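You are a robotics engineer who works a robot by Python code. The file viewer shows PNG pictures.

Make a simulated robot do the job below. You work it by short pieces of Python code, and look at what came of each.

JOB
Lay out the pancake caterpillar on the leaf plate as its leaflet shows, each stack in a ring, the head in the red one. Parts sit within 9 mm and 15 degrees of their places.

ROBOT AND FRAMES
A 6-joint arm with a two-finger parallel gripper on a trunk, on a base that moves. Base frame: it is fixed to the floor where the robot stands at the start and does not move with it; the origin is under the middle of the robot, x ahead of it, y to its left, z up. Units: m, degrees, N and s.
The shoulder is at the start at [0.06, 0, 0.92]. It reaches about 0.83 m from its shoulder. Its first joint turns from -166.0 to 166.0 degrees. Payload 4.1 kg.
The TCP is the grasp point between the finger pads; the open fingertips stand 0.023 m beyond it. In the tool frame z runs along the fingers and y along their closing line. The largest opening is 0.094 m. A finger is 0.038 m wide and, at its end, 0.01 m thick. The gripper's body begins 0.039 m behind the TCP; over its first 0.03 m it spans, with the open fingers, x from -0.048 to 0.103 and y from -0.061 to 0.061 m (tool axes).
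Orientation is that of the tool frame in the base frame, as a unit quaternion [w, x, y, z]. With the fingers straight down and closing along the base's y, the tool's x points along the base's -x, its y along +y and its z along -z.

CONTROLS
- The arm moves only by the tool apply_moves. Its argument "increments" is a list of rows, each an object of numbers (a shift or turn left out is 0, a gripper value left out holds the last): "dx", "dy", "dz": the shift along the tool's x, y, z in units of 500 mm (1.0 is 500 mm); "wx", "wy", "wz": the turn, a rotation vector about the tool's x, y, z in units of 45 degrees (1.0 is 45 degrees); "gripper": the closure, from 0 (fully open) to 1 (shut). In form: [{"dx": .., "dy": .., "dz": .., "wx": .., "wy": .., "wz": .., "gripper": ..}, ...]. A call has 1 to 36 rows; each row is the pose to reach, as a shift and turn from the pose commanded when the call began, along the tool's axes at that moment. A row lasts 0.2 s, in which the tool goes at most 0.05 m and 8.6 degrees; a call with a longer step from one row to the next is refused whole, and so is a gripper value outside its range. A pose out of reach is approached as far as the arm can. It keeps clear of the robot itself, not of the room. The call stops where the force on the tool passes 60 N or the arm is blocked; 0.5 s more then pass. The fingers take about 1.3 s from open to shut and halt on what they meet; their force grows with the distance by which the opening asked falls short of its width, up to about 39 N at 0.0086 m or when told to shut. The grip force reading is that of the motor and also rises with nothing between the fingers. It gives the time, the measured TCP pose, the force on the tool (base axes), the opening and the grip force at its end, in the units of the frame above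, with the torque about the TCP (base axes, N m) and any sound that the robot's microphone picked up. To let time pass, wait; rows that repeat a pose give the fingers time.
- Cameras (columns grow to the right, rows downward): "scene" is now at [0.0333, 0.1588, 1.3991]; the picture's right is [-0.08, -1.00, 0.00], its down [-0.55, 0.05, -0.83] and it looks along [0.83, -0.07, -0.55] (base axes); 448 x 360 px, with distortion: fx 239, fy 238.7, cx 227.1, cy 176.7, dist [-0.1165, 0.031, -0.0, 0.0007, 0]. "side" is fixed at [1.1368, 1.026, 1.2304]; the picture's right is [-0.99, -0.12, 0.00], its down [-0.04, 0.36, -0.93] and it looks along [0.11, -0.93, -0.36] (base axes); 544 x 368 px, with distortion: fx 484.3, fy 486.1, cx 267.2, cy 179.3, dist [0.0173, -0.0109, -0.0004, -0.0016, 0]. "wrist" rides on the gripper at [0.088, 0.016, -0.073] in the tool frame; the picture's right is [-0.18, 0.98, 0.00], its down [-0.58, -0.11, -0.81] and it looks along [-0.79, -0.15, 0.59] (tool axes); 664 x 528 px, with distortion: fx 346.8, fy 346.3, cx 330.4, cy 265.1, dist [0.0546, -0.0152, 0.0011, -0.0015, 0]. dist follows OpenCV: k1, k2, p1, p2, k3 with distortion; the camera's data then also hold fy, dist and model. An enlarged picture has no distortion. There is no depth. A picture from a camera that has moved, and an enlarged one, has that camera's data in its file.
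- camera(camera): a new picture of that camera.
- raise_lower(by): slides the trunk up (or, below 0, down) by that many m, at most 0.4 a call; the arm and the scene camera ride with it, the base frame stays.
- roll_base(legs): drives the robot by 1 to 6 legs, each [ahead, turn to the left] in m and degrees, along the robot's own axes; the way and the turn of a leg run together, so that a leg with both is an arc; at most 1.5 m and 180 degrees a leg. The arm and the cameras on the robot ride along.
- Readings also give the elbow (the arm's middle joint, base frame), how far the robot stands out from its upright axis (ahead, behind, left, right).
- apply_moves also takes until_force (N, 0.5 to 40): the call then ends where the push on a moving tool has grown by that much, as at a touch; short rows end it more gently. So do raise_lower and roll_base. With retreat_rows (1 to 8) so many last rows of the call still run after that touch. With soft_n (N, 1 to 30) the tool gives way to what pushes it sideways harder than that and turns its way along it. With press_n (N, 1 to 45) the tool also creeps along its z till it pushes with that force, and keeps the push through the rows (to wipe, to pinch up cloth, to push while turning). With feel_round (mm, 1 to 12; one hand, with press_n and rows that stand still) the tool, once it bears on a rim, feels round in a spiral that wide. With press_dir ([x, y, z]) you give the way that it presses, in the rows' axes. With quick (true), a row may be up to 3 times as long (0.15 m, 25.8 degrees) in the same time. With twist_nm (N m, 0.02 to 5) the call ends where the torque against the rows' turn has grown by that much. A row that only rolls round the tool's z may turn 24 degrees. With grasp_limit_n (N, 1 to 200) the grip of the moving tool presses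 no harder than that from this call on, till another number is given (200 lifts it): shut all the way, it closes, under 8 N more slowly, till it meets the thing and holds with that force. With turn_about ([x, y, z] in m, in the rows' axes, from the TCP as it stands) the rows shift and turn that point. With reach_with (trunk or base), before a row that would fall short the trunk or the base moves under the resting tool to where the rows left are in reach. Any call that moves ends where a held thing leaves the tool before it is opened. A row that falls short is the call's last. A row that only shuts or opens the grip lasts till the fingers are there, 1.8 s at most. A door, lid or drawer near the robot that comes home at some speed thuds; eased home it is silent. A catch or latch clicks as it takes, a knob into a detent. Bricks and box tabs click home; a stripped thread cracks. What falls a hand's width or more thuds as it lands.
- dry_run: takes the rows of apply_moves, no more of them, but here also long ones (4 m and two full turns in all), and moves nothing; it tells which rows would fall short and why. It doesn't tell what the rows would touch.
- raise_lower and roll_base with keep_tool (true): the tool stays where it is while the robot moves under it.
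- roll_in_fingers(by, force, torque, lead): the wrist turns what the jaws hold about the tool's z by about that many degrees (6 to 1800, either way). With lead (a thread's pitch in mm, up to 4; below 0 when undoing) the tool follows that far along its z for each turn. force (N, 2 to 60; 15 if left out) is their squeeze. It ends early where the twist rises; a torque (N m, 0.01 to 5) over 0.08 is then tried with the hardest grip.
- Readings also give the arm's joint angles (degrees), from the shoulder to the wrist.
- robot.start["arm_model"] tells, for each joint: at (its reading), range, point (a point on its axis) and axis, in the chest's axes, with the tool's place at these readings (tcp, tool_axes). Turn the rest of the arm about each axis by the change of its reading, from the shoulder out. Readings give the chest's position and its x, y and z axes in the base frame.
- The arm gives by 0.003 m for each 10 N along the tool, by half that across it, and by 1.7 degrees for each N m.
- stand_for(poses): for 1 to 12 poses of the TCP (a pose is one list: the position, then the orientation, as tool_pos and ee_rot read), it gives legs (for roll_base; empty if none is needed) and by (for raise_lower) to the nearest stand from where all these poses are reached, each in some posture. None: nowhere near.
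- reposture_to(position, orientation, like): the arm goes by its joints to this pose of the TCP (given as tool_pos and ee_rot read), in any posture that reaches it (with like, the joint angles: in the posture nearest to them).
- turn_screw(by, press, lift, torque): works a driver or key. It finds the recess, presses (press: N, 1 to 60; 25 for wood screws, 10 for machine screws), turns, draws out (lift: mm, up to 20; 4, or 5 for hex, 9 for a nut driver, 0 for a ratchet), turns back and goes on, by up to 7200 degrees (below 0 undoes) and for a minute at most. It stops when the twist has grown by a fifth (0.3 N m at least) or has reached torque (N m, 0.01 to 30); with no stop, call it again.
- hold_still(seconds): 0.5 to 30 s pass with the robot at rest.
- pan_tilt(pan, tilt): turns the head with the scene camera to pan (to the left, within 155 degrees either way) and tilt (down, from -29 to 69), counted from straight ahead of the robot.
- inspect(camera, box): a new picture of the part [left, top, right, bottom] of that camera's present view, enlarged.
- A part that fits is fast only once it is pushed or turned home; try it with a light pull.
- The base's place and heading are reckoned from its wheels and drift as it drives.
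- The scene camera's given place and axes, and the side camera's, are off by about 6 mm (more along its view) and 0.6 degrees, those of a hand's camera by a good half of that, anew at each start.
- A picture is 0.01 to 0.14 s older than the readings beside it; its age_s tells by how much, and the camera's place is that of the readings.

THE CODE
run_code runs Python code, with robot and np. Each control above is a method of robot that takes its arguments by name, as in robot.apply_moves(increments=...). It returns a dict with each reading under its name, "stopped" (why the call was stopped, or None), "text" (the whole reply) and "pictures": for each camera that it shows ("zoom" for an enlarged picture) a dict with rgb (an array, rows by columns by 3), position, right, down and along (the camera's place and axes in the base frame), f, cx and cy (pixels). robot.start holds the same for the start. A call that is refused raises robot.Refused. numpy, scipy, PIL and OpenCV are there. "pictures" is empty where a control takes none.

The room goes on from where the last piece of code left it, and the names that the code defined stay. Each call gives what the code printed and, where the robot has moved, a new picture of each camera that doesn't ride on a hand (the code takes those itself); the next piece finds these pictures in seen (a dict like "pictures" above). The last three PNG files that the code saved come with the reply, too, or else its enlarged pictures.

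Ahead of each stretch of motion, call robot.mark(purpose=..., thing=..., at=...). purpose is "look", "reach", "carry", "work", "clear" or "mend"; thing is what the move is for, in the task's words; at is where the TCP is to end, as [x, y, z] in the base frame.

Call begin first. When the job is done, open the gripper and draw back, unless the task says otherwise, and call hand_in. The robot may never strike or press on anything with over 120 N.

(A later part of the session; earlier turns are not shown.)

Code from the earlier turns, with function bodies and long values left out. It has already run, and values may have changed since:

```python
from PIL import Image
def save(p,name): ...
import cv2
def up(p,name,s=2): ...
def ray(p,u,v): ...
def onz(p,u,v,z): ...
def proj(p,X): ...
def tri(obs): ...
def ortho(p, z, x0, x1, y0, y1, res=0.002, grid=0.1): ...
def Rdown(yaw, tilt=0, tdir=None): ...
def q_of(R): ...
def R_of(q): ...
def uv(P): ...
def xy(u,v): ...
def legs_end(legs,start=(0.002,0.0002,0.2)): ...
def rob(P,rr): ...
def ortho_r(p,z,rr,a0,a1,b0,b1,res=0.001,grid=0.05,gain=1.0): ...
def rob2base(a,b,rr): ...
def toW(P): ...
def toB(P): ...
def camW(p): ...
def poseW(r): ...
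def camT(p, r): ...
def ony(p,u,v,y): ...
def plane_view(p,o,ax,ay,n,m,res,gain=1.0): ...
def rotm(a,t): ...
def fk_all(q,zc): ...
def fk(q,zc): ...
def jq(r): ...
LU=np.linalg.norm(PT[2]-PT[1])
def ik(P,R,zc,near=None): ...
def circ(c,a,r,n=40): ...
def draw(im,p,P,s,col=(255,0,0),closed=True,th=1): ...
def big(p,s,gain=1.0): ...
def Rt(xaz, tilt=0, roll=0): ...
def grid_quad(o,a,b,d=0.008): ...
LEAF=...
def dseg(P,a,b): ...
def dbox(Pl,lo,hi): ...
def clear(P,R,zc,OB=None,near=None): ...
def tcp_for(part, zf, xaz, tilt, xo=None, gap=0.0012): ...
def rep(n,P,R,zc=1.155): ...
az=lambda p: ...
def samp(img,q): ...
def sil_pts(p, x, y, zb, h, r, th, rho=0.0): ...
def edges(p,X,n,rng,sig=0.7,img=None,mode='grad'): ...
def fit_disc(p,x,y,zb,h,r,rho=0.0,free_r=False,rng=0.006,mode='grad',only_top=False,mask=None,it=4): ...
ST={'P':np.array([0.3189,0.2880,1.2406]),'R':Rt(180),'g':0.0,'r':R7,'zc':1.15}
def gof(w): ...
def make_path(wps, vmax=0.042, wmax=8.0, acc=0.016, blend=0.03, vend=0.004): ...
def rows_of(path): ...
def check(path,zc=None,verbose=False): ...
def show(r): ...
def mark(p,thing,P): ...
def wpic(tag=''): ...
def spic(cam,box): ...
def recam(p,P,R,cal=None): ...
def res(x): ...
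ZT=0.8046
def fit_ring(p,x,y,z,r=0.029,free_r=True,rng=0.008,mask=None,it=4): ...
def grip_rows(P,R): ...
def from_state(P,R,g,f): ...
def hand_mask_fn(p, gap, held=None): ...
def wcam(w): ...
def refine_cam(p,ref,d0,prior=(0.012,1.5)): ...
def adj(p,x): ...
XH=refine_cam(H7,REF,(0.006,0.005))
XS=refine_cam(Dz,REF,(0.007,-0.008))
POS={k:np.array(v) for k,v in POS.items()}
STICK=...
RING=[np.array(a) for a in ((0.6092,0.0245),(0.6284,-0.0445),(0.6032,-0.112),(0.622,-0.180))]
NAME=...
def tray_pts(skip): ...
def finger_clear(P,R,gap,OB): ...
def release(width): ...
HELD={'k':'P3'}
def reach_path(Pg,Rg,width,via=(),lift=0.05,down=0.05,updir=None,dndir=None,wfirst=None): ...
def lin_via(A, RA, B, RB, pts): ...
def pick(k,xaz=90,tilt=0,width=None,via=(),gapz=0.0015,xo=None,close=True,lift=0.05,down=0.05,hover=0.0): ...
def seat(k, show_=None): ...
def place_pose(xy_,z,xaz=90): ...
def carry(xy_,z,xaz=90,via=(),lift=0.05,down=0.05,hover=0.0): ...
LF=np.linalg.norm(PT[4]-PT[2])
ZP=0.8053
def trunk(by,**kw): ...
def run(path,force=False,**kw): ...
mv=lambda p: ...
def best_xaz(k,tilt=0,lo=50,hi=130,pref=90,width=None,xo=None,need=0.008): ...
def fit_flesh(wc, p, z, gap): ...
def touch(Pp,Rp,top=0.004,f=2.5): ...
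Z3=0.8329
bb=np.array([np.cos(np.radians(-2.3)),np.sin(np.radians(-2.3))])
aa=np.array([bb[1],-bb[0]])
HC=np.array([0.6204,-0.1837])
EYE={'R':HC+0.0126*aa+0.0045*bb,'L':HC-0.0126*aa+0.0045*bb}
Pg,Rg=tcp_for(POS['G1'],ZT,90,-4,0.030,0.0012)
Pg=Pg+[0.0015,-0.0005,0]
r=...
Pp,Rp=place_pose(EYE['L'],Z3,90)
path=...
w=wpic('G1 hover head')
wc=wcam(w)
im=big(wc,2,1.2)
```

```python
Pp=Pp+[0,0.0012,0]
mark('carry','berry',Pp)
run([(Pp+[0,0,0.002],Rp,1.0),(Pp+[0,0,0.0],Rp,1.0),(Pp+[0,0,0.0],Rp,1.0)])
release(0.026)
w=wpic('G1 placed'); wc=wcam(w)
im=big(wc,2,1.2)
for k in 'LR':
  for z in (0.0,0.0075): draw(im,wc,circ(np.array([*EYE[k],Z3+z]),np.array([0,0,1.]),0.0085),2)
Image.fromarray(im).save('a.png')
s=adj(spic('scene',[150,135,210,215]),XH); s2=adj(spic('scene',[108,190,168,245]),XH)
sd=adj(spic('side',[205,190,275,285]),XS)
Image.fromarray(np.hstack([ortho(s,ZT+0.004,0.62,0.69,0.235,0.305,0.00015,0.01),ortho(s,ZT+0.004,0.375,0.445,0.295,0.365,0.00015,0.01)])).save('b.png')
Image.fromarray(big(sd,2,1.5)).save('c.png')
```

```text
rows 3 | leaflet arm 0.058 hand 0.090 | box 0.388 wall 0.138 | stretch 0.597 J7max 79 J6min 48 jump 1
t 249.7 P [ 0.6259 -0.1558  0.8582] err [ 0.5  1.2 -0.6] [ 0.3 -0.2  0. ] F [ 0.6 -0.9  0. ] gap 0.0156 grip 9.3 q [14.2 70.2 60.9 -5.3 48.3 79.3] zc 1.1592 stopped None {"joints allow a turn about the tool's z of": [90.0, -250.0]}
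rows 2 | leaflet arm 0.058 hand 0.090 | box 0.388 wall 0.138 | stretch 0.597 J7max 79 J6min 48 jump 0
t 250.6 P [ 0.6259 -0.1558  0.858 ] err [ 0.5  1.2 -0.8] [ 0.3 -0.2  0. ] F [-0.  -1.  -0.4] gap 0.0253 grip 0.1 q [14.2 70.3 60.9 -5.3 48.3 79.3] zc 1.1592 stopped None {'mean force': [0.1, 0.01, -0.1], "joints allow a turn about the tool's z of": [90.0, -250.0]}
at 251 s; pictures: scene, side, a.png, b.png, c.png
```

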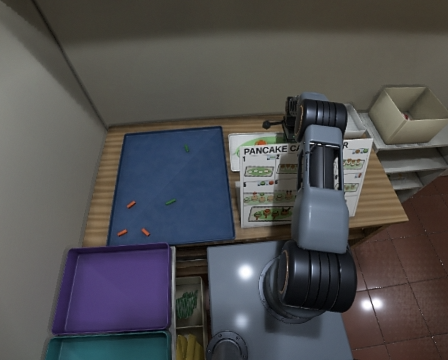

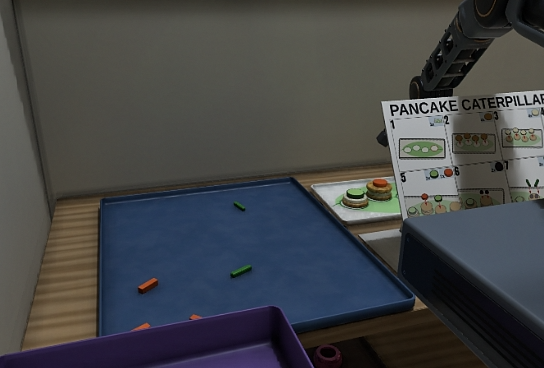

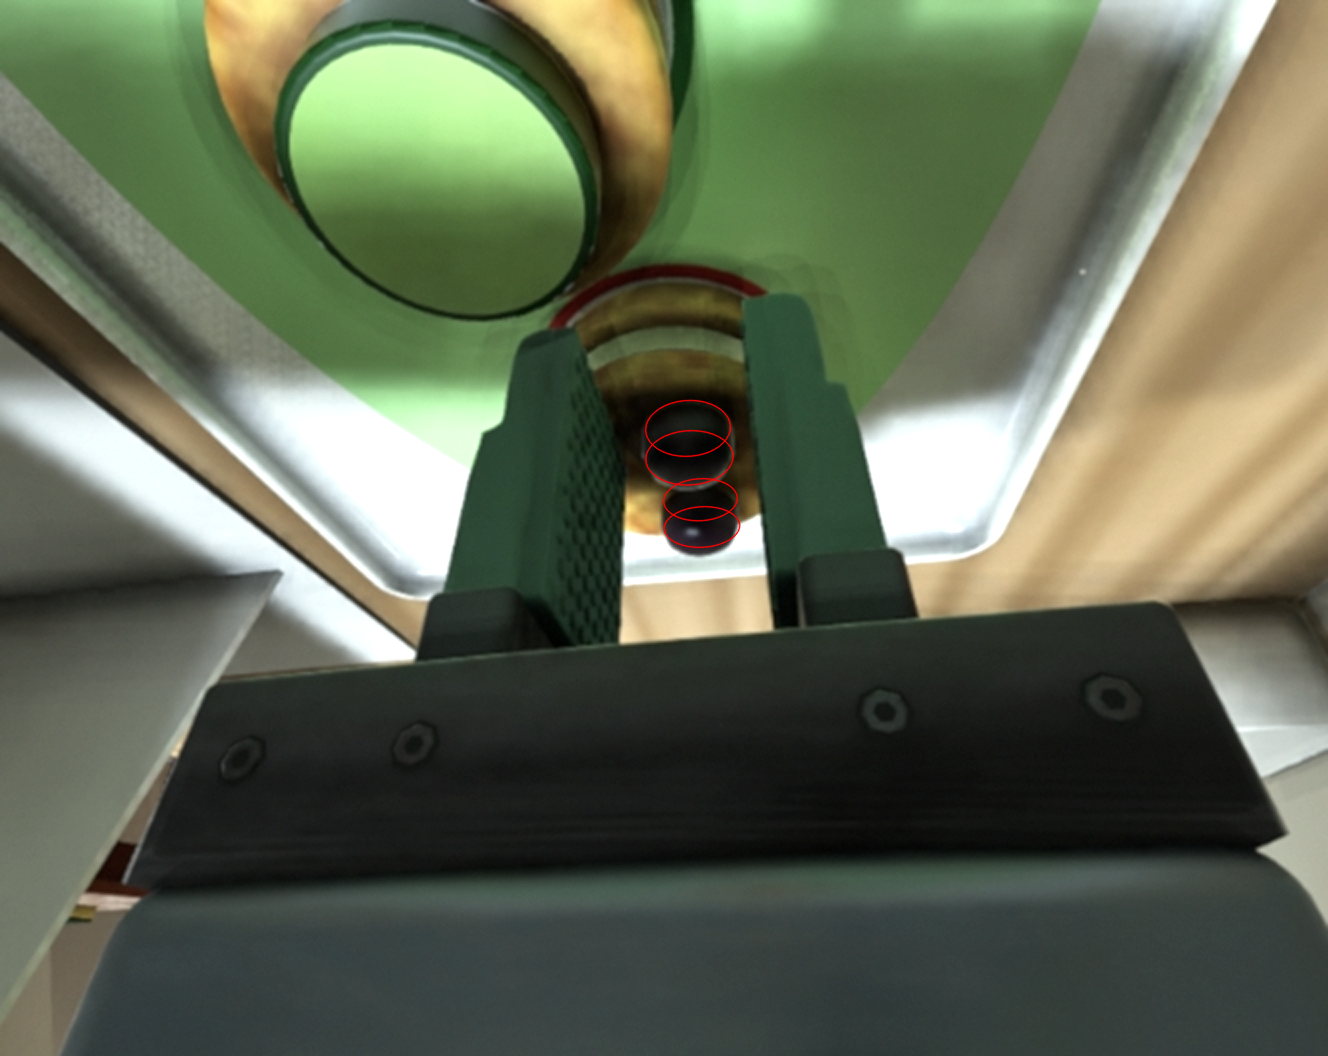

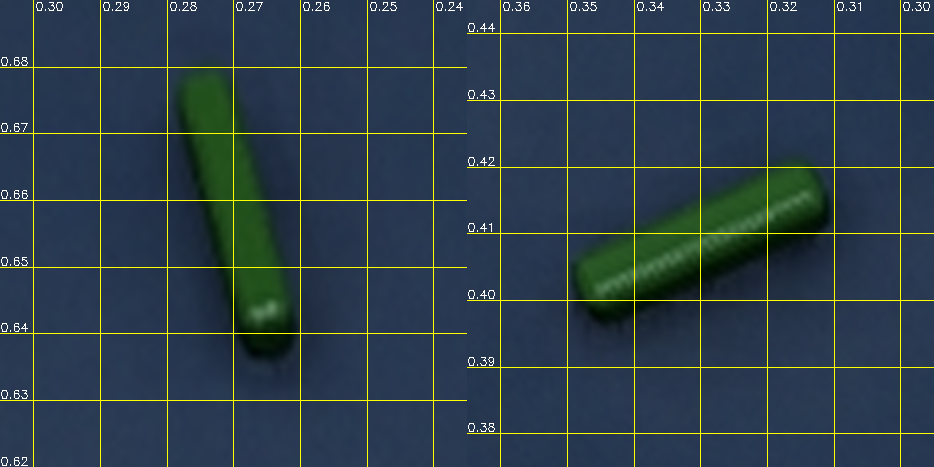

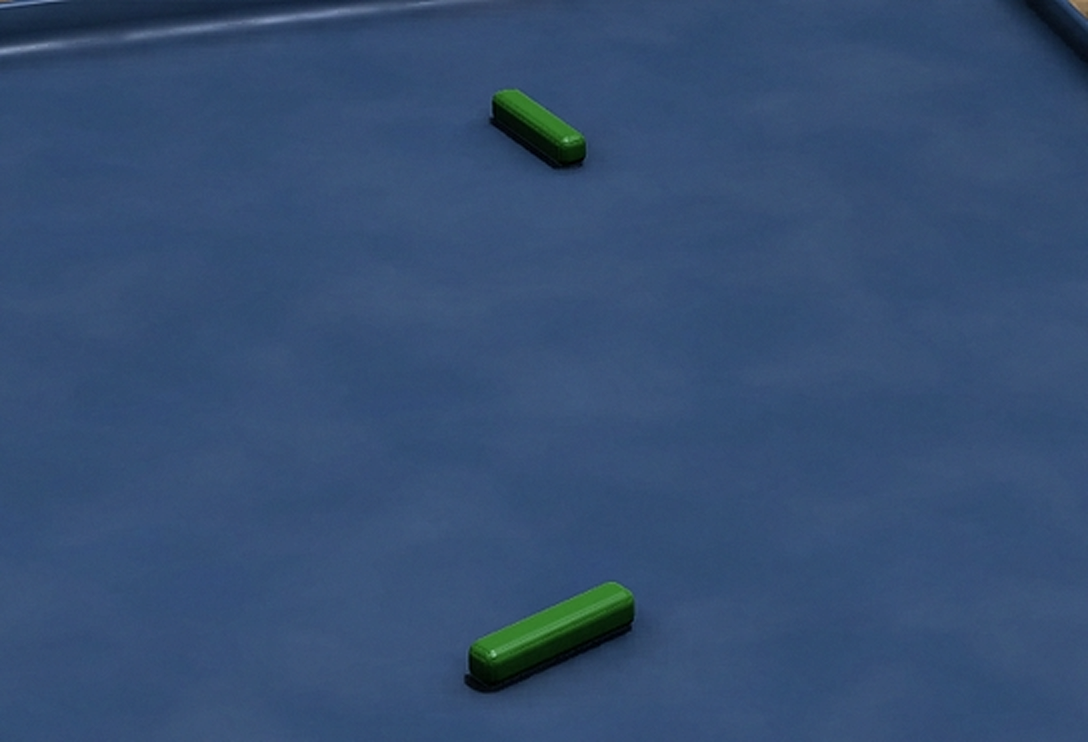

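```python
HR=np.array([0.6203,-0.1841])
ANT={'L':(HR-0.0213*aa+0.0529*bb,18.2),'R':(HR+0.0213*aa+0.0529*bb,-22.8)}
LEG=[np.array(RING[i])[:2]-0.050*bb for i in range(3)]
print(ANT,LEG,LU+LF)
print([(j['at'],j['range']) for j in robot.start['arm_model']['joints']] if 'joints' in robot.start['arm_model'] else robot.start['arm_model'])
S_=LEAF[(LEAF[:,0]>0.45)]; print('strut',S_.min(0),S_.max(0), np.unique(np.round(S_[S_[:,2]>0.82][:,1],3)))
STICK['A1']=(np.array([0.4087,0.3298]),114.5); STICK['A2']=(np.array([0.658,0.2695]),14.7)
for tl in (-8,-12,-15,-18):
    for n,(p,a) in (('A1',STICK['A1']),('antR',(ANT['R'][0],157.2)),('A2',(STICK['A2'][0],194.7)),('antL',(ANT['L'][0],198.2))):
        P,R=tcp_for(p,ZT,a,tl,0.008); rep('%s %d'%(n,tl),P,R,ST['zc'])
for tl in (0,6,10,14):
    for i in range(3):
        P,R=tcp_for(LEG[i],ZP,177.7,tl,0.010); rep('leg%d in %d'%(i+1,tl),P,R,ST['zc'])
    P,R=tcp_for(LEG[2],ZP,-2.3,-tl,0.010 if tl else 0.028); rep('leg3 out %d'%(-tl),P,R,ST['zc'])
```

```text
{'L': (array([ 0.674 , -0.1649]), 18.2), 'R': (array([ 0.6723, -0.2075]), -22.8)} [array([0.5592, 0.0265]), array([ 0.5787, -0.0424]), array([ 0.5543, -0.1085])] 0.6530519620692333
{'at': [-48.1, 2.8, 0.0, 100.53, 0.0, 76.67, 48.1], 'range': [[-164.0, 164.0], [-84.0, 118.0], [0.0, 0.0], [2.0, 147.0], [-164.0, 164.0], [-115.0, 115.0], [-172.0, 172.0]], 'point': [[0.06, -0.0001, -0.1608], [0.06, -0.0001, 0.0001], [0.0631, 0.0033, 0.0936], [0.0944, 0.0381, 0.3101], [0.17, 0.1224, 0.3205], [0.3189, 0.2883, 0.2677], [0.3189, 0.2883, 0.1977]], 'axis': [[0.0, 0.0001, -1.0], [-0.7443, 0.6678, 0.0001], [0.0, 0.0, 0.0], [-0.7443, 0.6678, 0.0001], [0.6499, 0.7243, -0.2305], [-0.7443, 0.6678, 0.0001], [0.0, 0.0001, -1.0]], 'slides': [False, False, False, False, False, False, False], 'tcp': [0.3189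, 0.2883, 0.0907], 'tool_axes': [[-1.0, 0.0, 0.0], [0.0, 1.0, 0.0001], [0.0, 0.0001, -1.0]]}
strut [ 0.4502 -0.257   0.8   ] [0.479  0.008  0.8684] [-0.257 -0.249 -0.241 -0.233 -0.225 -0.217 -0.209 -0.201 -0.193 -0.185
 -0.177 -0.169 -0.161 -0.153 -0.145 -0.137 -0.129 -0.12  -0.112 -0.104
 -0.096 -0.088 -0.08  -0.072 -0.064 -0.056 -0.048 -0.04  -0.032 -0.024
 -0.016 -0.008 -0.     0.008]
A1 -8          d=0.509 arm 0.196 hand 0.174 q=[-45  60  90 -14  33 123]
antR -8        d=0.648 arm 0.000 hand 0.109 q=[19 89 27 -1 55  5]
A2 -8          d=0.657 UNREACH
antL -8        d=0.640 arm 0.016 hand 0.100 q=[ 16  85  36   6  53 -37]
A1 -12         d=0.514 arm 0.207 hand 0.178 q=[-47  61  89 -19  36 128]
antR -12       d=0.635 arm 0.022 hand 0.103 q=[19 83 40 -1 45  5]
A2 -12         d=0.644 arm 0.054 hand 0.212 q=[-25  87  32  -3  49  12]
antL -12       d=0.629 arm 0.029 hand 0.094 q=[ 17  81  44  10  45 -41]
A1 -15         d=0.519 arm 0.215 hand 0.182 q=[-48  62  88 -22  39 132]
antR -15       d=0.625 arm 0.028 hand 0.098 q=[18 80 47 -2 38  6]
A2 -15         d=0.634 arm 0.064 hand 0.210 q=[-25  83  40  -4  42  13]
antL -15       d=0.621 arm 0.032 hand 0.089 q=[ 17  79  49  13  41 -45]
A1 -18         d=0.523 arm 0.223 hand 0.185 q=[-49  62  86 -25  42 135]
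antR -18       d=0.615 arm 0.030 hand 0.094 q=[18 78 52 -3 32  6]
A2 -18         d=0.625 arm 0.071 hand 0.208 q=[-25  80  46  -6  35  14]
antL -18       d=0.614 arm 0.031 hand 0.085 q=[ 18  77  53  18  36 -49]
leg1 in 0      d=0.514 arm 0.022 hand 0.013 q=[-3 61 89  0 30  5]
leg2 in 0      d=0.534 arm 0.032 hand 0.015 q=[ 5 63 83  0 34 -2]
leg3 in 0      d=0.520 arm 0.016 hand 0.000 q=[ 13  62  87   0  31 -10]
leg3 out 0     d=0.520 arm 0.016 hand 0.041 q=[ 13  62  87   0  31 170]
leg1 in 6      d=0.534 arm 0.033 hand 0.017 q=[-3 63 83  1 40  5]
leg2 in 6      d=0.554 arm 0.041 hand 0.028 q=[ 5 66 77  0 43 -2]
leg3 in 6      d=0.540 arm 0.028 hand 0.007 q=[12 64 81 -2 41 -9]
leg3 out -6    d=0.540 arm 0.028 hand 0.046 q=[ 12  64  81  -2  41 171]
leg1 in 10     d=0.548 arm 0.039 hand 0.023 q=[-3 65 79  1 46  4]
leg2 in 10     d=0.567 arm 0.045 hand 0.037 q=[ 5 68 72 -1 50 -2]
leg3 in 10     d=0.553 arm 0.034 hand 0.015 q=[12 66 77 -2 47 -8]
leg3 out -10   d=0.553 arm 0.034 hand 0.047 q=[ 12  66  77  -2  47 172]
leg1 in 14     d=0.561 arm 0.043 hand 0.032 q=[-3 67 74  2 52  4]
leg2 in 14     d=0.581 arm 0.047 hand 0.047 q=[ 5 70 67 -1 56 -2]
leg3 in 14     d=0.567 arm 0.038 hand 0.025 q=[12 68 72 -3 53 -7]
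leg3 out -14   d=0.567 arm 0.038 hand 0.049 q=[ 12  68  72  -3  53 173]
at 251 s; pictures: none, as the robot has not moved
```

```python
def box_edges(c,a,L,W,H,z):
    d=np.array([np.cos(np.radians(a)),np.sin(np.radians(a)),0]); n=np.array([-d[1],d[0],0]); o=np.array([c[0],c[1],z])
    return [np.array([o+sx*L/2*d+sy*W/2*n+[0,0,h] for sx,sy in ((1,1),(1,-1),(-1,-1),(-1,1),(1,1))]) for h in (0,H)]
def draw_box(im,cam,c,a,dim,z,sc):
    for E in box_edges(c,a,*dim,z):
        q=(proj(cam,E)+0.5)*sc-0.5; cv2.polylines(im,[np.round(q).astype(np.int32)],False,(255,0,255),1)
SD={'A':(0.040,0.008,0.008),'L':(0.0325,0.010,0.009)}
Pg,Rg=tcp_for(STICK['A1'][0],ZT,114.5,-16,0.007,0.001); print(Pg,finger_clear(Pg,Rg,0.024,tray_pts('A1')))
v=lin_via(ST['P']+[0,0,0.036],ST['R'],Pg+[0,0,0.04],Rg,[[0.618,0.0,0.897],[0.575,0.19,0.893]])
path=make_path([(ST['P']+[0,0,0.036],None,None)]+[(a,b,gof(0.024)) for a,b in v]+[(Pg+[0,0,0.04],Rg,None),(Pg,Rg,None)],blend=0.035,vend=0.003)
path+=[(Pg,Rg,path[-1][2]),(Pg,Rg,1.0),(Pg,Rg,1.0)]
mark('reach',NAME['A'],Pg); r=run(path,grasp_limit_n=8); HELD.update(k='A1',tilt=-16,xaz=114.5)
w=wpic('A1 gripped'); wc=wcam(w)
im=big(wc,3,1.5); draw_box(im,wc,*STICK['A1'],SD['A'],ZT,3); Image.fromarray(im[150:1050,550:1500]).save('a.png')
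sd=adj(spic('side',[205,235,275,290]),XS); im=big(sd,2,1.5); draw_box(im,sd,*STICK['A1'],SD['A'],ZT,2); Image.fromarray(im).save('b.png')
```

```text
[0.4107 0.3253 0.8329] (np.float64(0.10534961109203055), np.float64(0.046268438912664606))
rows 21 | leaflet arm 0.066 hand 0.093 | box 0.083 wall 0.138 | stretch 0.594 J7max 133 J6min 40 jump 5
t 257.0 P [0.4108 0.3248 0.8329] err [ 0.1 -0.5 -0. ] [ 0.2  0.1 -0. ] F [-0.5  0.3  0.7] gap 0.0086 grip 8.5 q [-48.2  61.8  87.1 -22.7  40.1 132.4] zc 1.1592 stopped None {'mean force': [-0.02, 0.07, -0.05], "joints allow a turn about the tool's z of": [40.0, -300.0]}
at 257 s; pictures: scene, side, a.png, b.png
```

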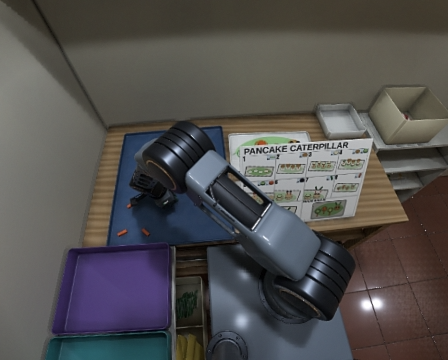

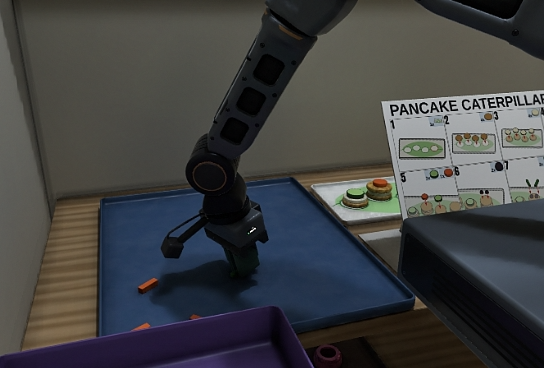

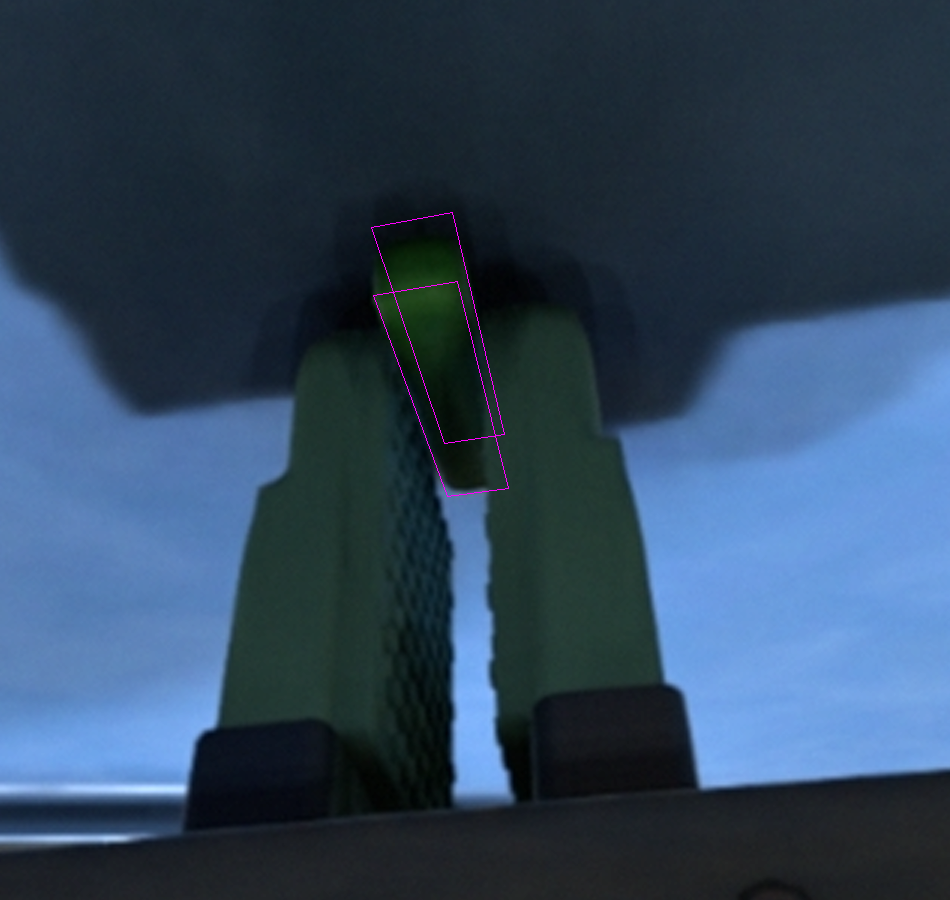

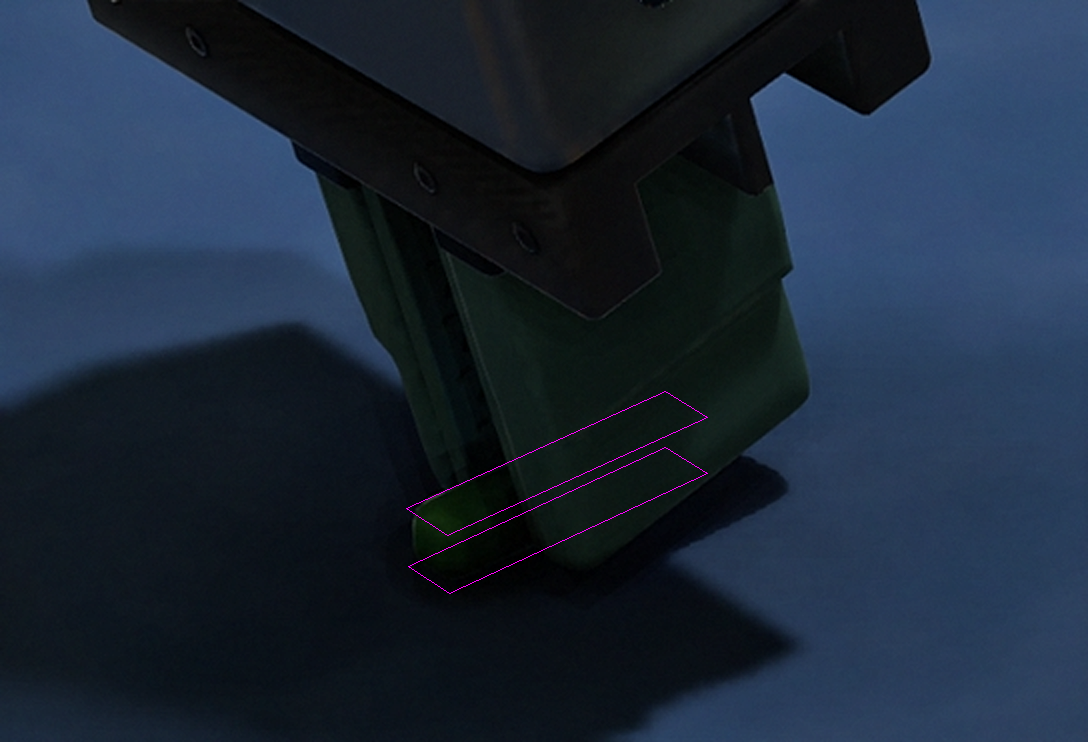

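```python
HELD['c']=ST['R'].T@(np.array([*STICK['A1'][0],ZT])-ST['P']); HELD['c'][1]=0; print(HELD['c'])
Pp,Rp=place_pose(ANT['R'][0],0.8051,157.2); print(Pp)
v=lin_via(ST['P']+[0,0,0.04],ST['R'],Pp+[0,0.06,0.06],Rp,[[0.585,0.19,0.893],[0.665,0.0,0.897]])
path=make_path([(ST['P']+[0,0,0.04],None,None)]+[(a,b,None) for a,b in v]+[(Pp+[0,0.06,0.062],Rp,None),(Pp+[0,0,0.052],Rp,None),(Pp+[0,0,0.005],Rp,None)],blend=0.03,vend=0.002)
ok=check(path,verbose=True); print(robot.dry_run(increments=rows_of(path))['text'][:300])
```

```text
[0.0125 0.     0.0259]
[ 0.6768 -0.2094  0.8334]
[0.4107 0.3253 0.8464] [-48  60  88 -23  41 132] 0.516 0.217 0.181
[0.4194 0.3186 0.8708] [-47  56  90 -22  42 130] 0.510 0.210 0.174
[0.4505 0.2945 0.8775] [-43  56  90 -24  41 123] 0.511 0.189 0.152
[0.4827 0.2694 0.8812] [-38  56  88 -25  40 117] 0.516 0.162 0.137
[0.5149 0.2444 0.8849] [-34  57  86 -25  40 109] 0.524 0.138 0.123
[0.5471 0.2194 0.8886] [-29  58  83 -25  40 102] 0.535 0.117 0.120
[0.5779 0.1927 0.8921] [-25  59  79 -24  40  93] 0.547 0.100 0.127
[0.5986 0.1577 0.8937] [-21  59  78 -24  39  86] 0.549 0.083 0.124
[0.6145 0.1199 0.8945] [-16  59  78 -23  37  78] 0.550 0.071 0.115
[0.6304 0.0822 0.8953] [-12  60  77 -22  35  70] 0.553 0.069 0.122
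[0.6463 0.0444 0.8961] [ -8  61  75 -20  35  61] 0.560 0.076 0.126
[0.6609 0.0062 0.8967] [ -3  62  72 -17  35  51] 0.569 0.082 0.131
[ 0.6677 -0.0341  0.8966] [  1  63  70 -14  34  42] 0.574 0.084 0.121
[ 0.6709 -0.0749  0.8962] [  5  64  68 -11  34  32] 0.578 0.083 0.121
[ 0.6742 -0.1157  0.8958] [ 9 65 65 -8 34 22] 0.585 0.081 0.121
[ 0.6765 -0.1565  0.8936] [14 67 61 -4 36 12] 0.596 0.077 0.121
[ 0.6768 -0.1942  0.8861] [17 71 56 -3 37  8] 0.607 0.067 0.118
[ 0.6768 -0.2094  0.8636] [18 75 52 -2 37  6] 0.616 0.050 0.110
[ 0.6768 -0.2094  0.8457] [18 78 50 -2 37  6] 0.620 0.038 0.103
[ 0.6768 -0.2094  0.8384] [18 79 49 -2 37  6] 0.621 0.033 0.100
rows 20 | leaflet arm 0.033 hand 0.100 | box 0.085 wall 0.092 | stretch 0.621 J7max 132 J6min 34 jump 10
every row is in reach
at 257 s; pictures: scene, side
```

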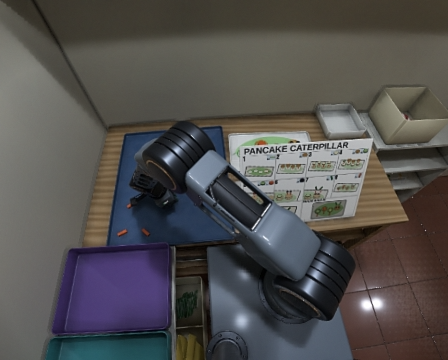

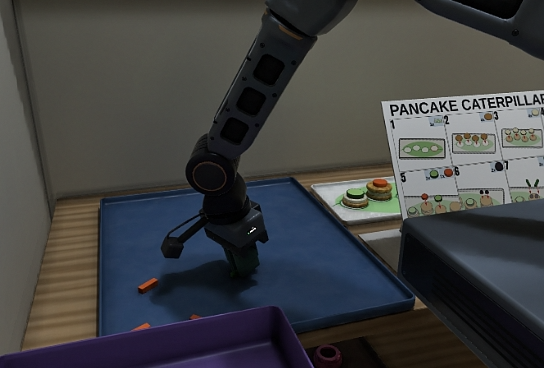

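```python
mark('carry',NAME['A'],Pp); run(path); STICK.pop('A1')
w=wpic('A1 hover'); wc=wcam(w)
im=big(wc,2,1.2); draw_box(im,wc,ANT['R'][0],-22.8,SD['A'],0.8101,2)
draw(im,wc,circ(np.array([*HC,Z3]),np.array([0,0,1.]),0.0265),2)
for k in 'LR': draw(im,wc,circ(np.array([*EYE[k],Z3+0.0075]),np.array([0,0,1.]),0.0085),2)
Image.fromarray(im).save('a.png')
```

```text
rows 20 | leaflet arm 0.033 hand 0.100 | box 0.085 wall 0.092 | stretch 0.621 J7max 132 J6min 34 jump 10
t 261.5 P [ 0.6765 -0.2095  0.8389] err [-0.4 -0.   0.5] [0.1 0.2 0. ] F [ 0.3 -0.1  0.3] gap 0.0086 grip 8.5 q [18.3 78.4 49.1 -2.1 36.8  6.1] zc 1.1592 stopped None {"joints allow a turn about the tool's z of": [160.0, -170.0]}
at 261 s; pictures: scene, side, a.png
```

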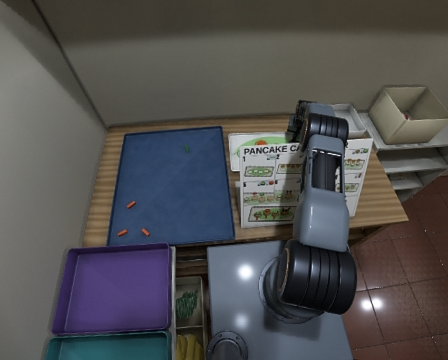

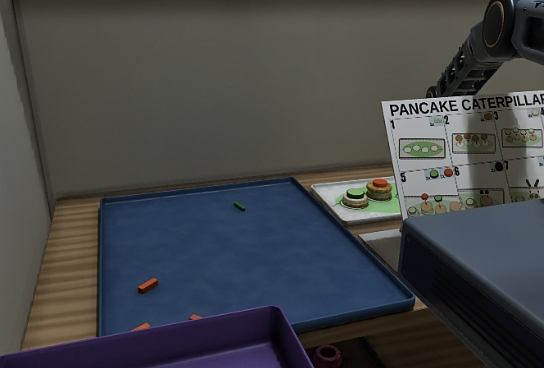

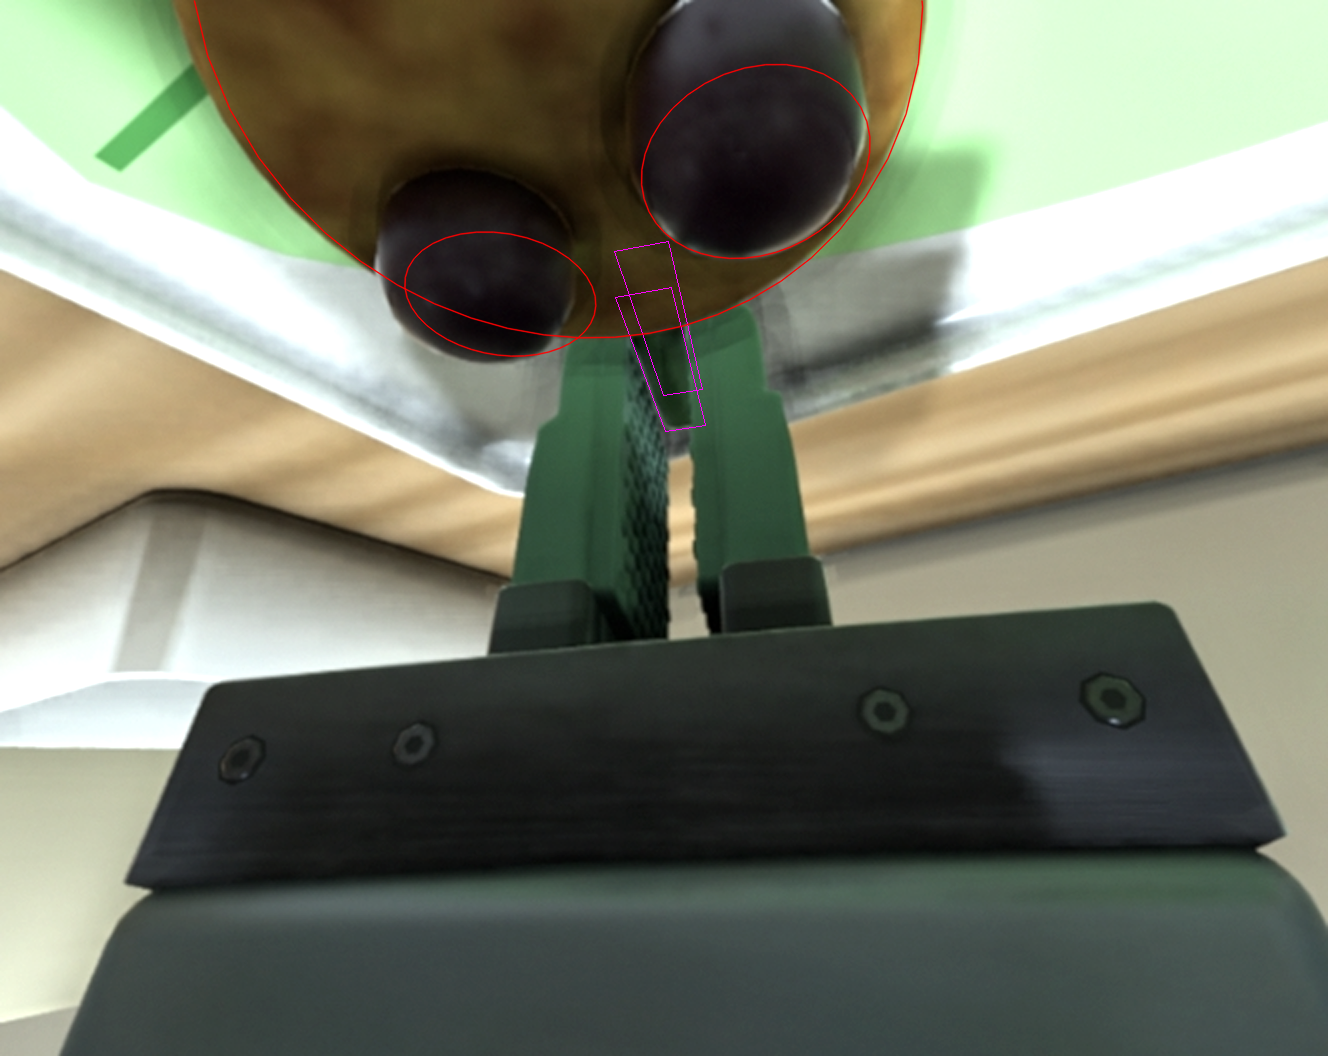

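```python
mark('carry',NAME['A'],Pp)
run([(Pp+[0,0,0.002],Rp,1.0),(Pp+[0,0,0.0],Rp,1.0),(Pp+[0,0,0.0],Rp,1.0)])
release(0.020)
w=wpic('A1 placed'); wc=wcam(w)
im=big(wc,3,1.3); draw_box(im,wc,ANT['R'][0],-22.8,SD['A'],0.8051,3); Image.fromarray(im[150:1050,550:1500]).save('a.png')
Pg,Rg=tcp_for(STICK['A2'][0],ZT,194.7,-16,0.007,0.001); print(Pg,finger_clear(Pg,Rg,0.024,tray_pts('A2')))
v=lin_via(ST['P']+[0,0,0.055],ST['R'],Pg+[0,0,0.04],Rg,[[0.672,-0.12,0.897],[0.668,0.06,0.895]])
path=make_path([(ST['P']+[0,0,0.055],None,None)]+[(a,b,gof(0.024)) for a,b in v]+[(Pg+[0,0,0.04],Rg,None),(Pg,Rg,None)],blend=0.03,vend=0.003)
path+=[(Pg,Rg,path[-1][2]),(Pg,Rg,1.0),(Pg,Rg,1.0)]
check(path,verbose=True); print(robot.dry_run(increments=rows_of(path))['text'][:300])
```

```text
rows 3 | leaflet arm 0.029 hand 0.098 | box 0.388 wall 0.092 | stretch 0.623 J7max 6 J6min 37 jump 1
t 262.2 P [ 0.677  -0.2097  0.8336] err [ 0.2 -0.3  0.2] [0.1 0.2 0. ] F [0.5 0.6 1.4] gap 0.0086 grip 9.0 q [18.3 79.2 48.3 -2.1 36.7  6.2] zc 1.1592 stopped None {"joints allow a turn about the tool's z of": [160.0, -180.0]}
rows 2 | leaflet arm 0.029 hand 0.098 | box 0.388 wall 0.092 | stretch 0.623 J7max 6 J6min 37 jump 0
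t 263.2 P [ 0.6769 -0.2098  0.8333] err [ 0.1 -0.3 -0.1] [0.1 0.2 0. ] F [-0.5  0.3  0.9] gap 0.0205 grip 0.0 q [18.3 79.2 48.4 -2.2 36.6  6.2] zc 1.1592 stopped None {'mean force': [0.5, 0.06, 0.27], "joints allow a turn about the tool's z of": [160.0, -180.0]}
[0.6628 0.2707 0.8329] (np.float64(0.06660857302352045), np.float64(0.08101293342274432))
[ 0.6768 -0.2094  0.8473] [18 77 50 -2 37  6] 0.619 0.039 0.103
[ 0.6767 -0.2061  0.8765] [18 73 54 -2 38  6] 0.612 0.059 0.114
[ 0.6747 -0.1703  0.8922] [15 68 61 -2 36  6] 0.597 0.074 0.117
[ 0.6726 -0.1288  0.8958] [11 65 66 -3 33  7] 0.585 0.079 0.115
[ 0.6713 -0.0871  0.8966] [ 8 63 69 -3 32  8] 0.576 0.081 0.113
[ 0.6703 -0.0454  0.8962] [ 4 63 71 -3 31  9] 0.571 0.082 0.111
[ 0.6694 -0.0037  0.8957] [ 0 62 72 -4 30 10] 0.569 0.082 0.110
[0.6685 0.038  0.8952] [-4 62 72 -4 30 11] 0.569 0.081 0.112
[0.6675 0.0796 0.8929] [-8 63 70 -5 31 12] 0.573 0.078 0.124
[0.6665 0.1211 0.8886] [-12  65  68  -5  32  13] 0.579 0.074 0.128
[0.6654 0.1626 0.8843] [-16  67  64  -5  33  13] 0.588 0.074 0.139
[0.6644 0.2041 0.8799] [-19  70  59  -5  35  13] 0.600 0.081 0.157
[0.6634 0.2442 0.8757] [-23  73  53  -5  38  13] 0.613 0.089 0.179
[0.6628 0.2693 0.8608] [-25  78  46  -4  40  13] 0.625 0.084 0.199
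[0.6628 0.2707 0.8415] [-25  81  43  -4  40  13] 0.630 0.071 0.207
[0.6628 0.2707 0.8329] [-25  83  42  -4  40  13] 0.632 0.066 0.210
[0.6628 0.2707 0.8329] [-25  83  42  -4  40  13] 0.632 0.066 0.210
[0.6628 0.2707 0.8329] [-25  83  42  -4  40  13] 0.632 0.066 0.210
[0.6628 0.2707 0.8329] [-25  83  42  -4  40  13] 0.632 0.066 0.210
rows 19 | leaflet arm 0.039 hand 0.103 | box 0.282 wall 0.092 | stretch 0.632 J7max 13 J6min 30 jump 7
every row is in reach
at 263 s; pictures: scene, side, a.png
```

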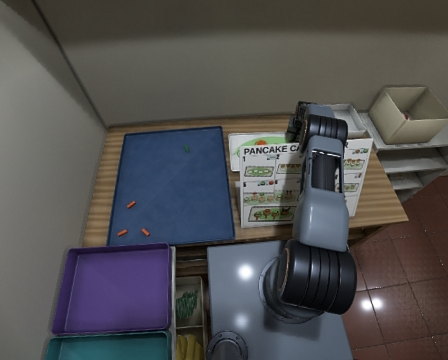

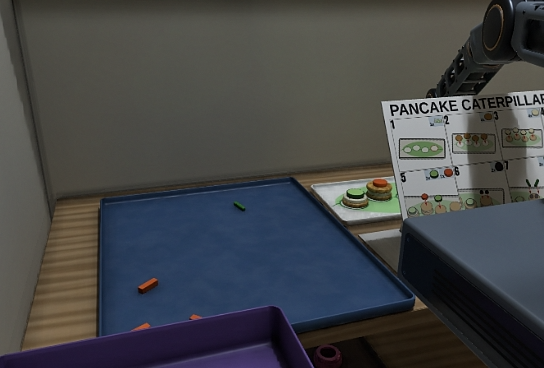

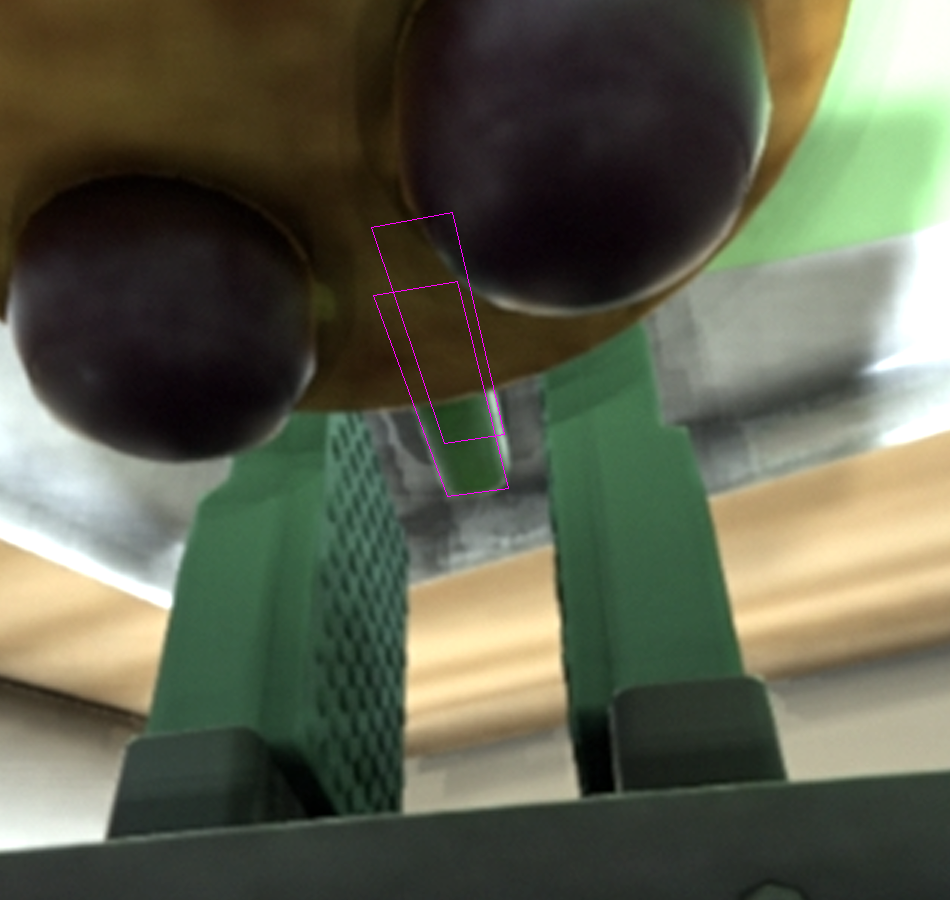

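```python
mark('reach',NAME['A'],Pg); r=run(path,grasp_limit_n=8); HELD.update(k='A2',tilt=-16,xaz=194.7)
w=wpic('A2 gripped'); wc=wcam(w)
im=big(wc,3,1.5); draw_box(im,wc,*STICK['A2'],SD['A'],ZT,3); Image.fromarray(im[150:1050,550:1500]).save('a.png')
sd=adj(spic('side',[205,175,275,230]),XS); im=big(sd,2,1.5); draw_box(im,sd,*STICK['A2'],SD['A'],ZT,2); Image.fromarray(im).save('b.png')
```

```text
rows 19 | leaflet arm 0.039 hand 0.103 | box 0.282 wall 0.092 | stretch 0.632 J7max 13 J6min 30 jump 7
t 268.8 P [0.6636 0.2706 0.834 ] err [ 0.8 -0.2  1.1] [-0.  0.  0.] F [ 0.1  0.5 -0.2] gap 0.0082 grip 13.7 q [-25.   82.5  41.8  -4.3  40.   13.3] zc 1.1592 stopped None {'mean force': [0.22, -0.16, 0.11], "joints allow a turn about the tool's z of": [160.0, -180.0]}
at 269 s; pictures: scene, side, a.png, b.png
```

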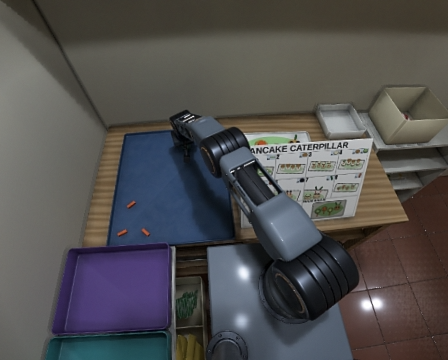

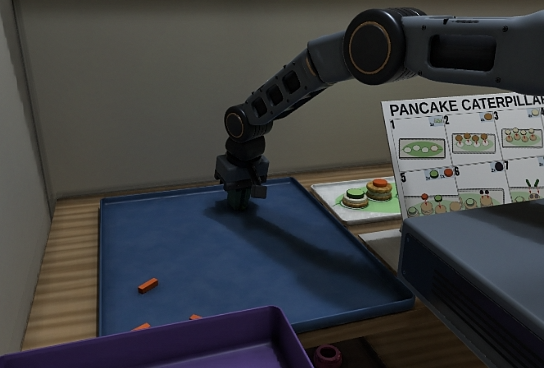

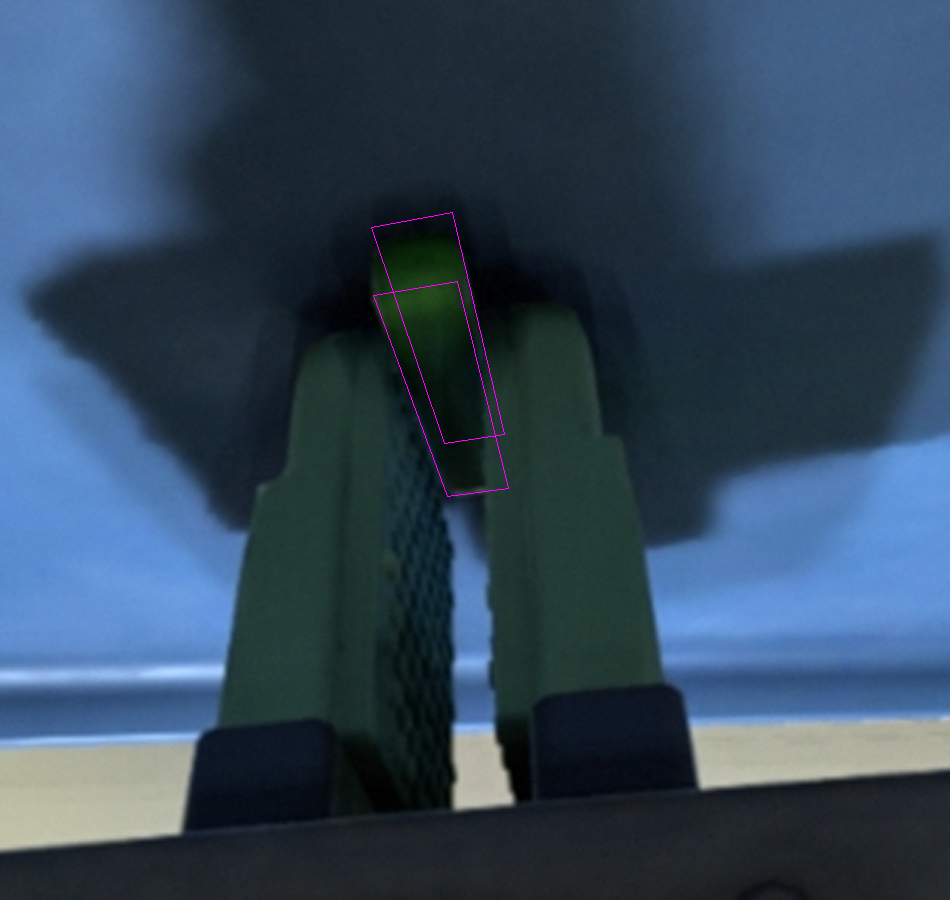

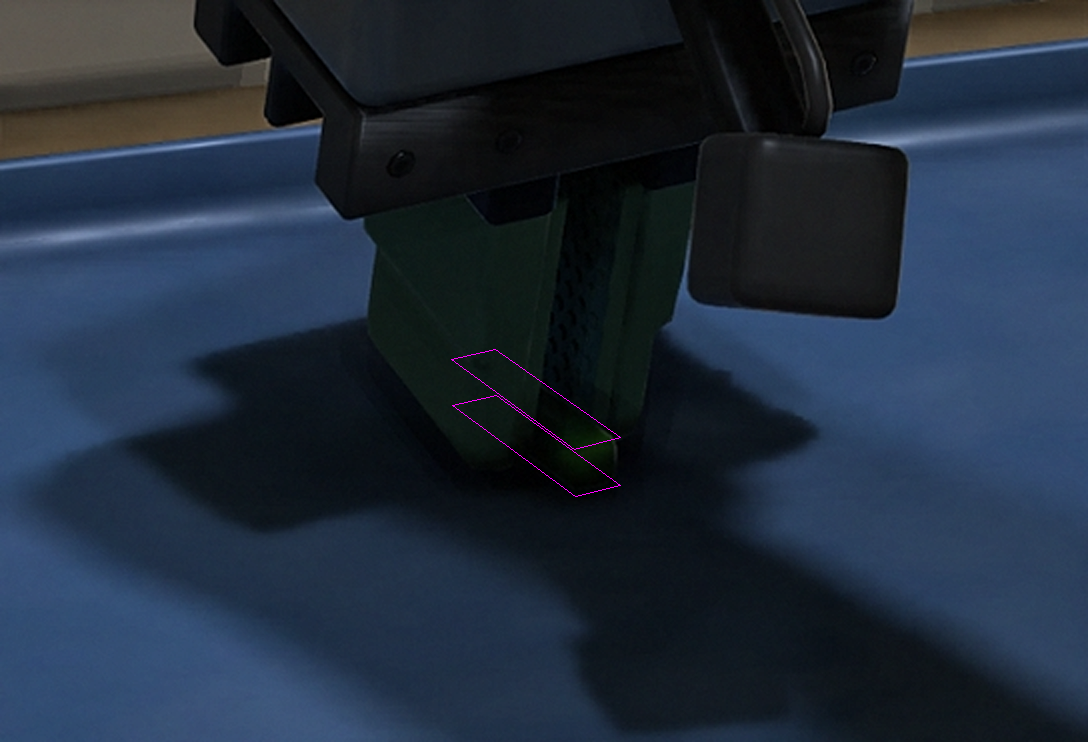

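```python
HELD['c']=ST['R'].T@(np.array([*STICK['A2'][0],ZT])-ST['P']); HELD['c'][1]=0; print(HELD['c'])
Pp,Rp=place_pose(ANT['L'][0],0.8051,198.2); print(Pp)
d_=np.array([np.cos(np.radians(-22.8)),np.sin(np.radians(-22.8)),0]); n_=np.array([-d_[1],d_[0],0])
OB=np.vstack([grid_quad(np.array([*ANT['R'][0],z])-0.02*d_-0.004*n_,0.04*d_,0.008*n_,0.002) for z in (0.806,0.813)]+[circ(np.array([*HC,z]),np.array([0,0,1.]),0.0278,90) for z in (0.81,0.82,0.832)]+[circ(np.array([*EYE[k],0.844]),np.array([0,0,1.]),0.0085,30) for k in 'LR'])
print(finger_clear(Pp,Rp,0.020,OB))
path=make_path([(ST['P']+[0,0,0.04],None,None),([0.672,0.07,0.893],Rt(196.4,-16),None),(Pp+[0,0.07,0.06],Rp,None),(Pp+[0,0,0.05],Rp,None),(Pp+[0,0,0.005],Rp,None)],blend=0.03,vend=0.002)
mark('carry',NAME['A'],Pp); run(path); STICK.pop('A2')
w=wpic('A2 hover'); wc=wcam(w)
im=big(wc,2,1.2); draw_box(im,wc,ANT['L'][0],18.2,SD['A'],0.8101,2); draw_box(im,wc,ANT['R'][0],-22.8,SD['A'],0.8051,2)
draw(im,wc,circ(np.array([*HC,Z3]),np.array([0,0,1.]),0.0265),2)
for k in 'LR': draw(im,wc,circ(np.array([*EYE[k],Z3+0.0075]),np.array([0,0,1.]),0.0085),2)
Image.fromarray(im).save('a.png')
```

```text
[0.0125 0.     0.0259]
[ 0.6787 -0.1634  0.8334]
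(np.float64(0.013926471612875772), np.float64(0.01370792332476505))
rows 15 | leaflet arm 0.035 hand 0.090 | box 0.285 wall 0.094 | stretch 0.629 J7max 46 J6min 32 jump 7
t 272.2 P [ 0.6777 -0.1634  0.839 ] err [-1.   0.   0.6] [0.  0.1 0.1] F [-1.2  0.1  0.5] gap 0.0082 grip 14.2 q [ 17.3  77.5  51.1  14.6  39.3 -45.8] zc 1.1592 stopped None {"joints allow a turn about the tool's z of": [210.0, -120.0]}
at 272 s; pictures: scene, side, a.png
```

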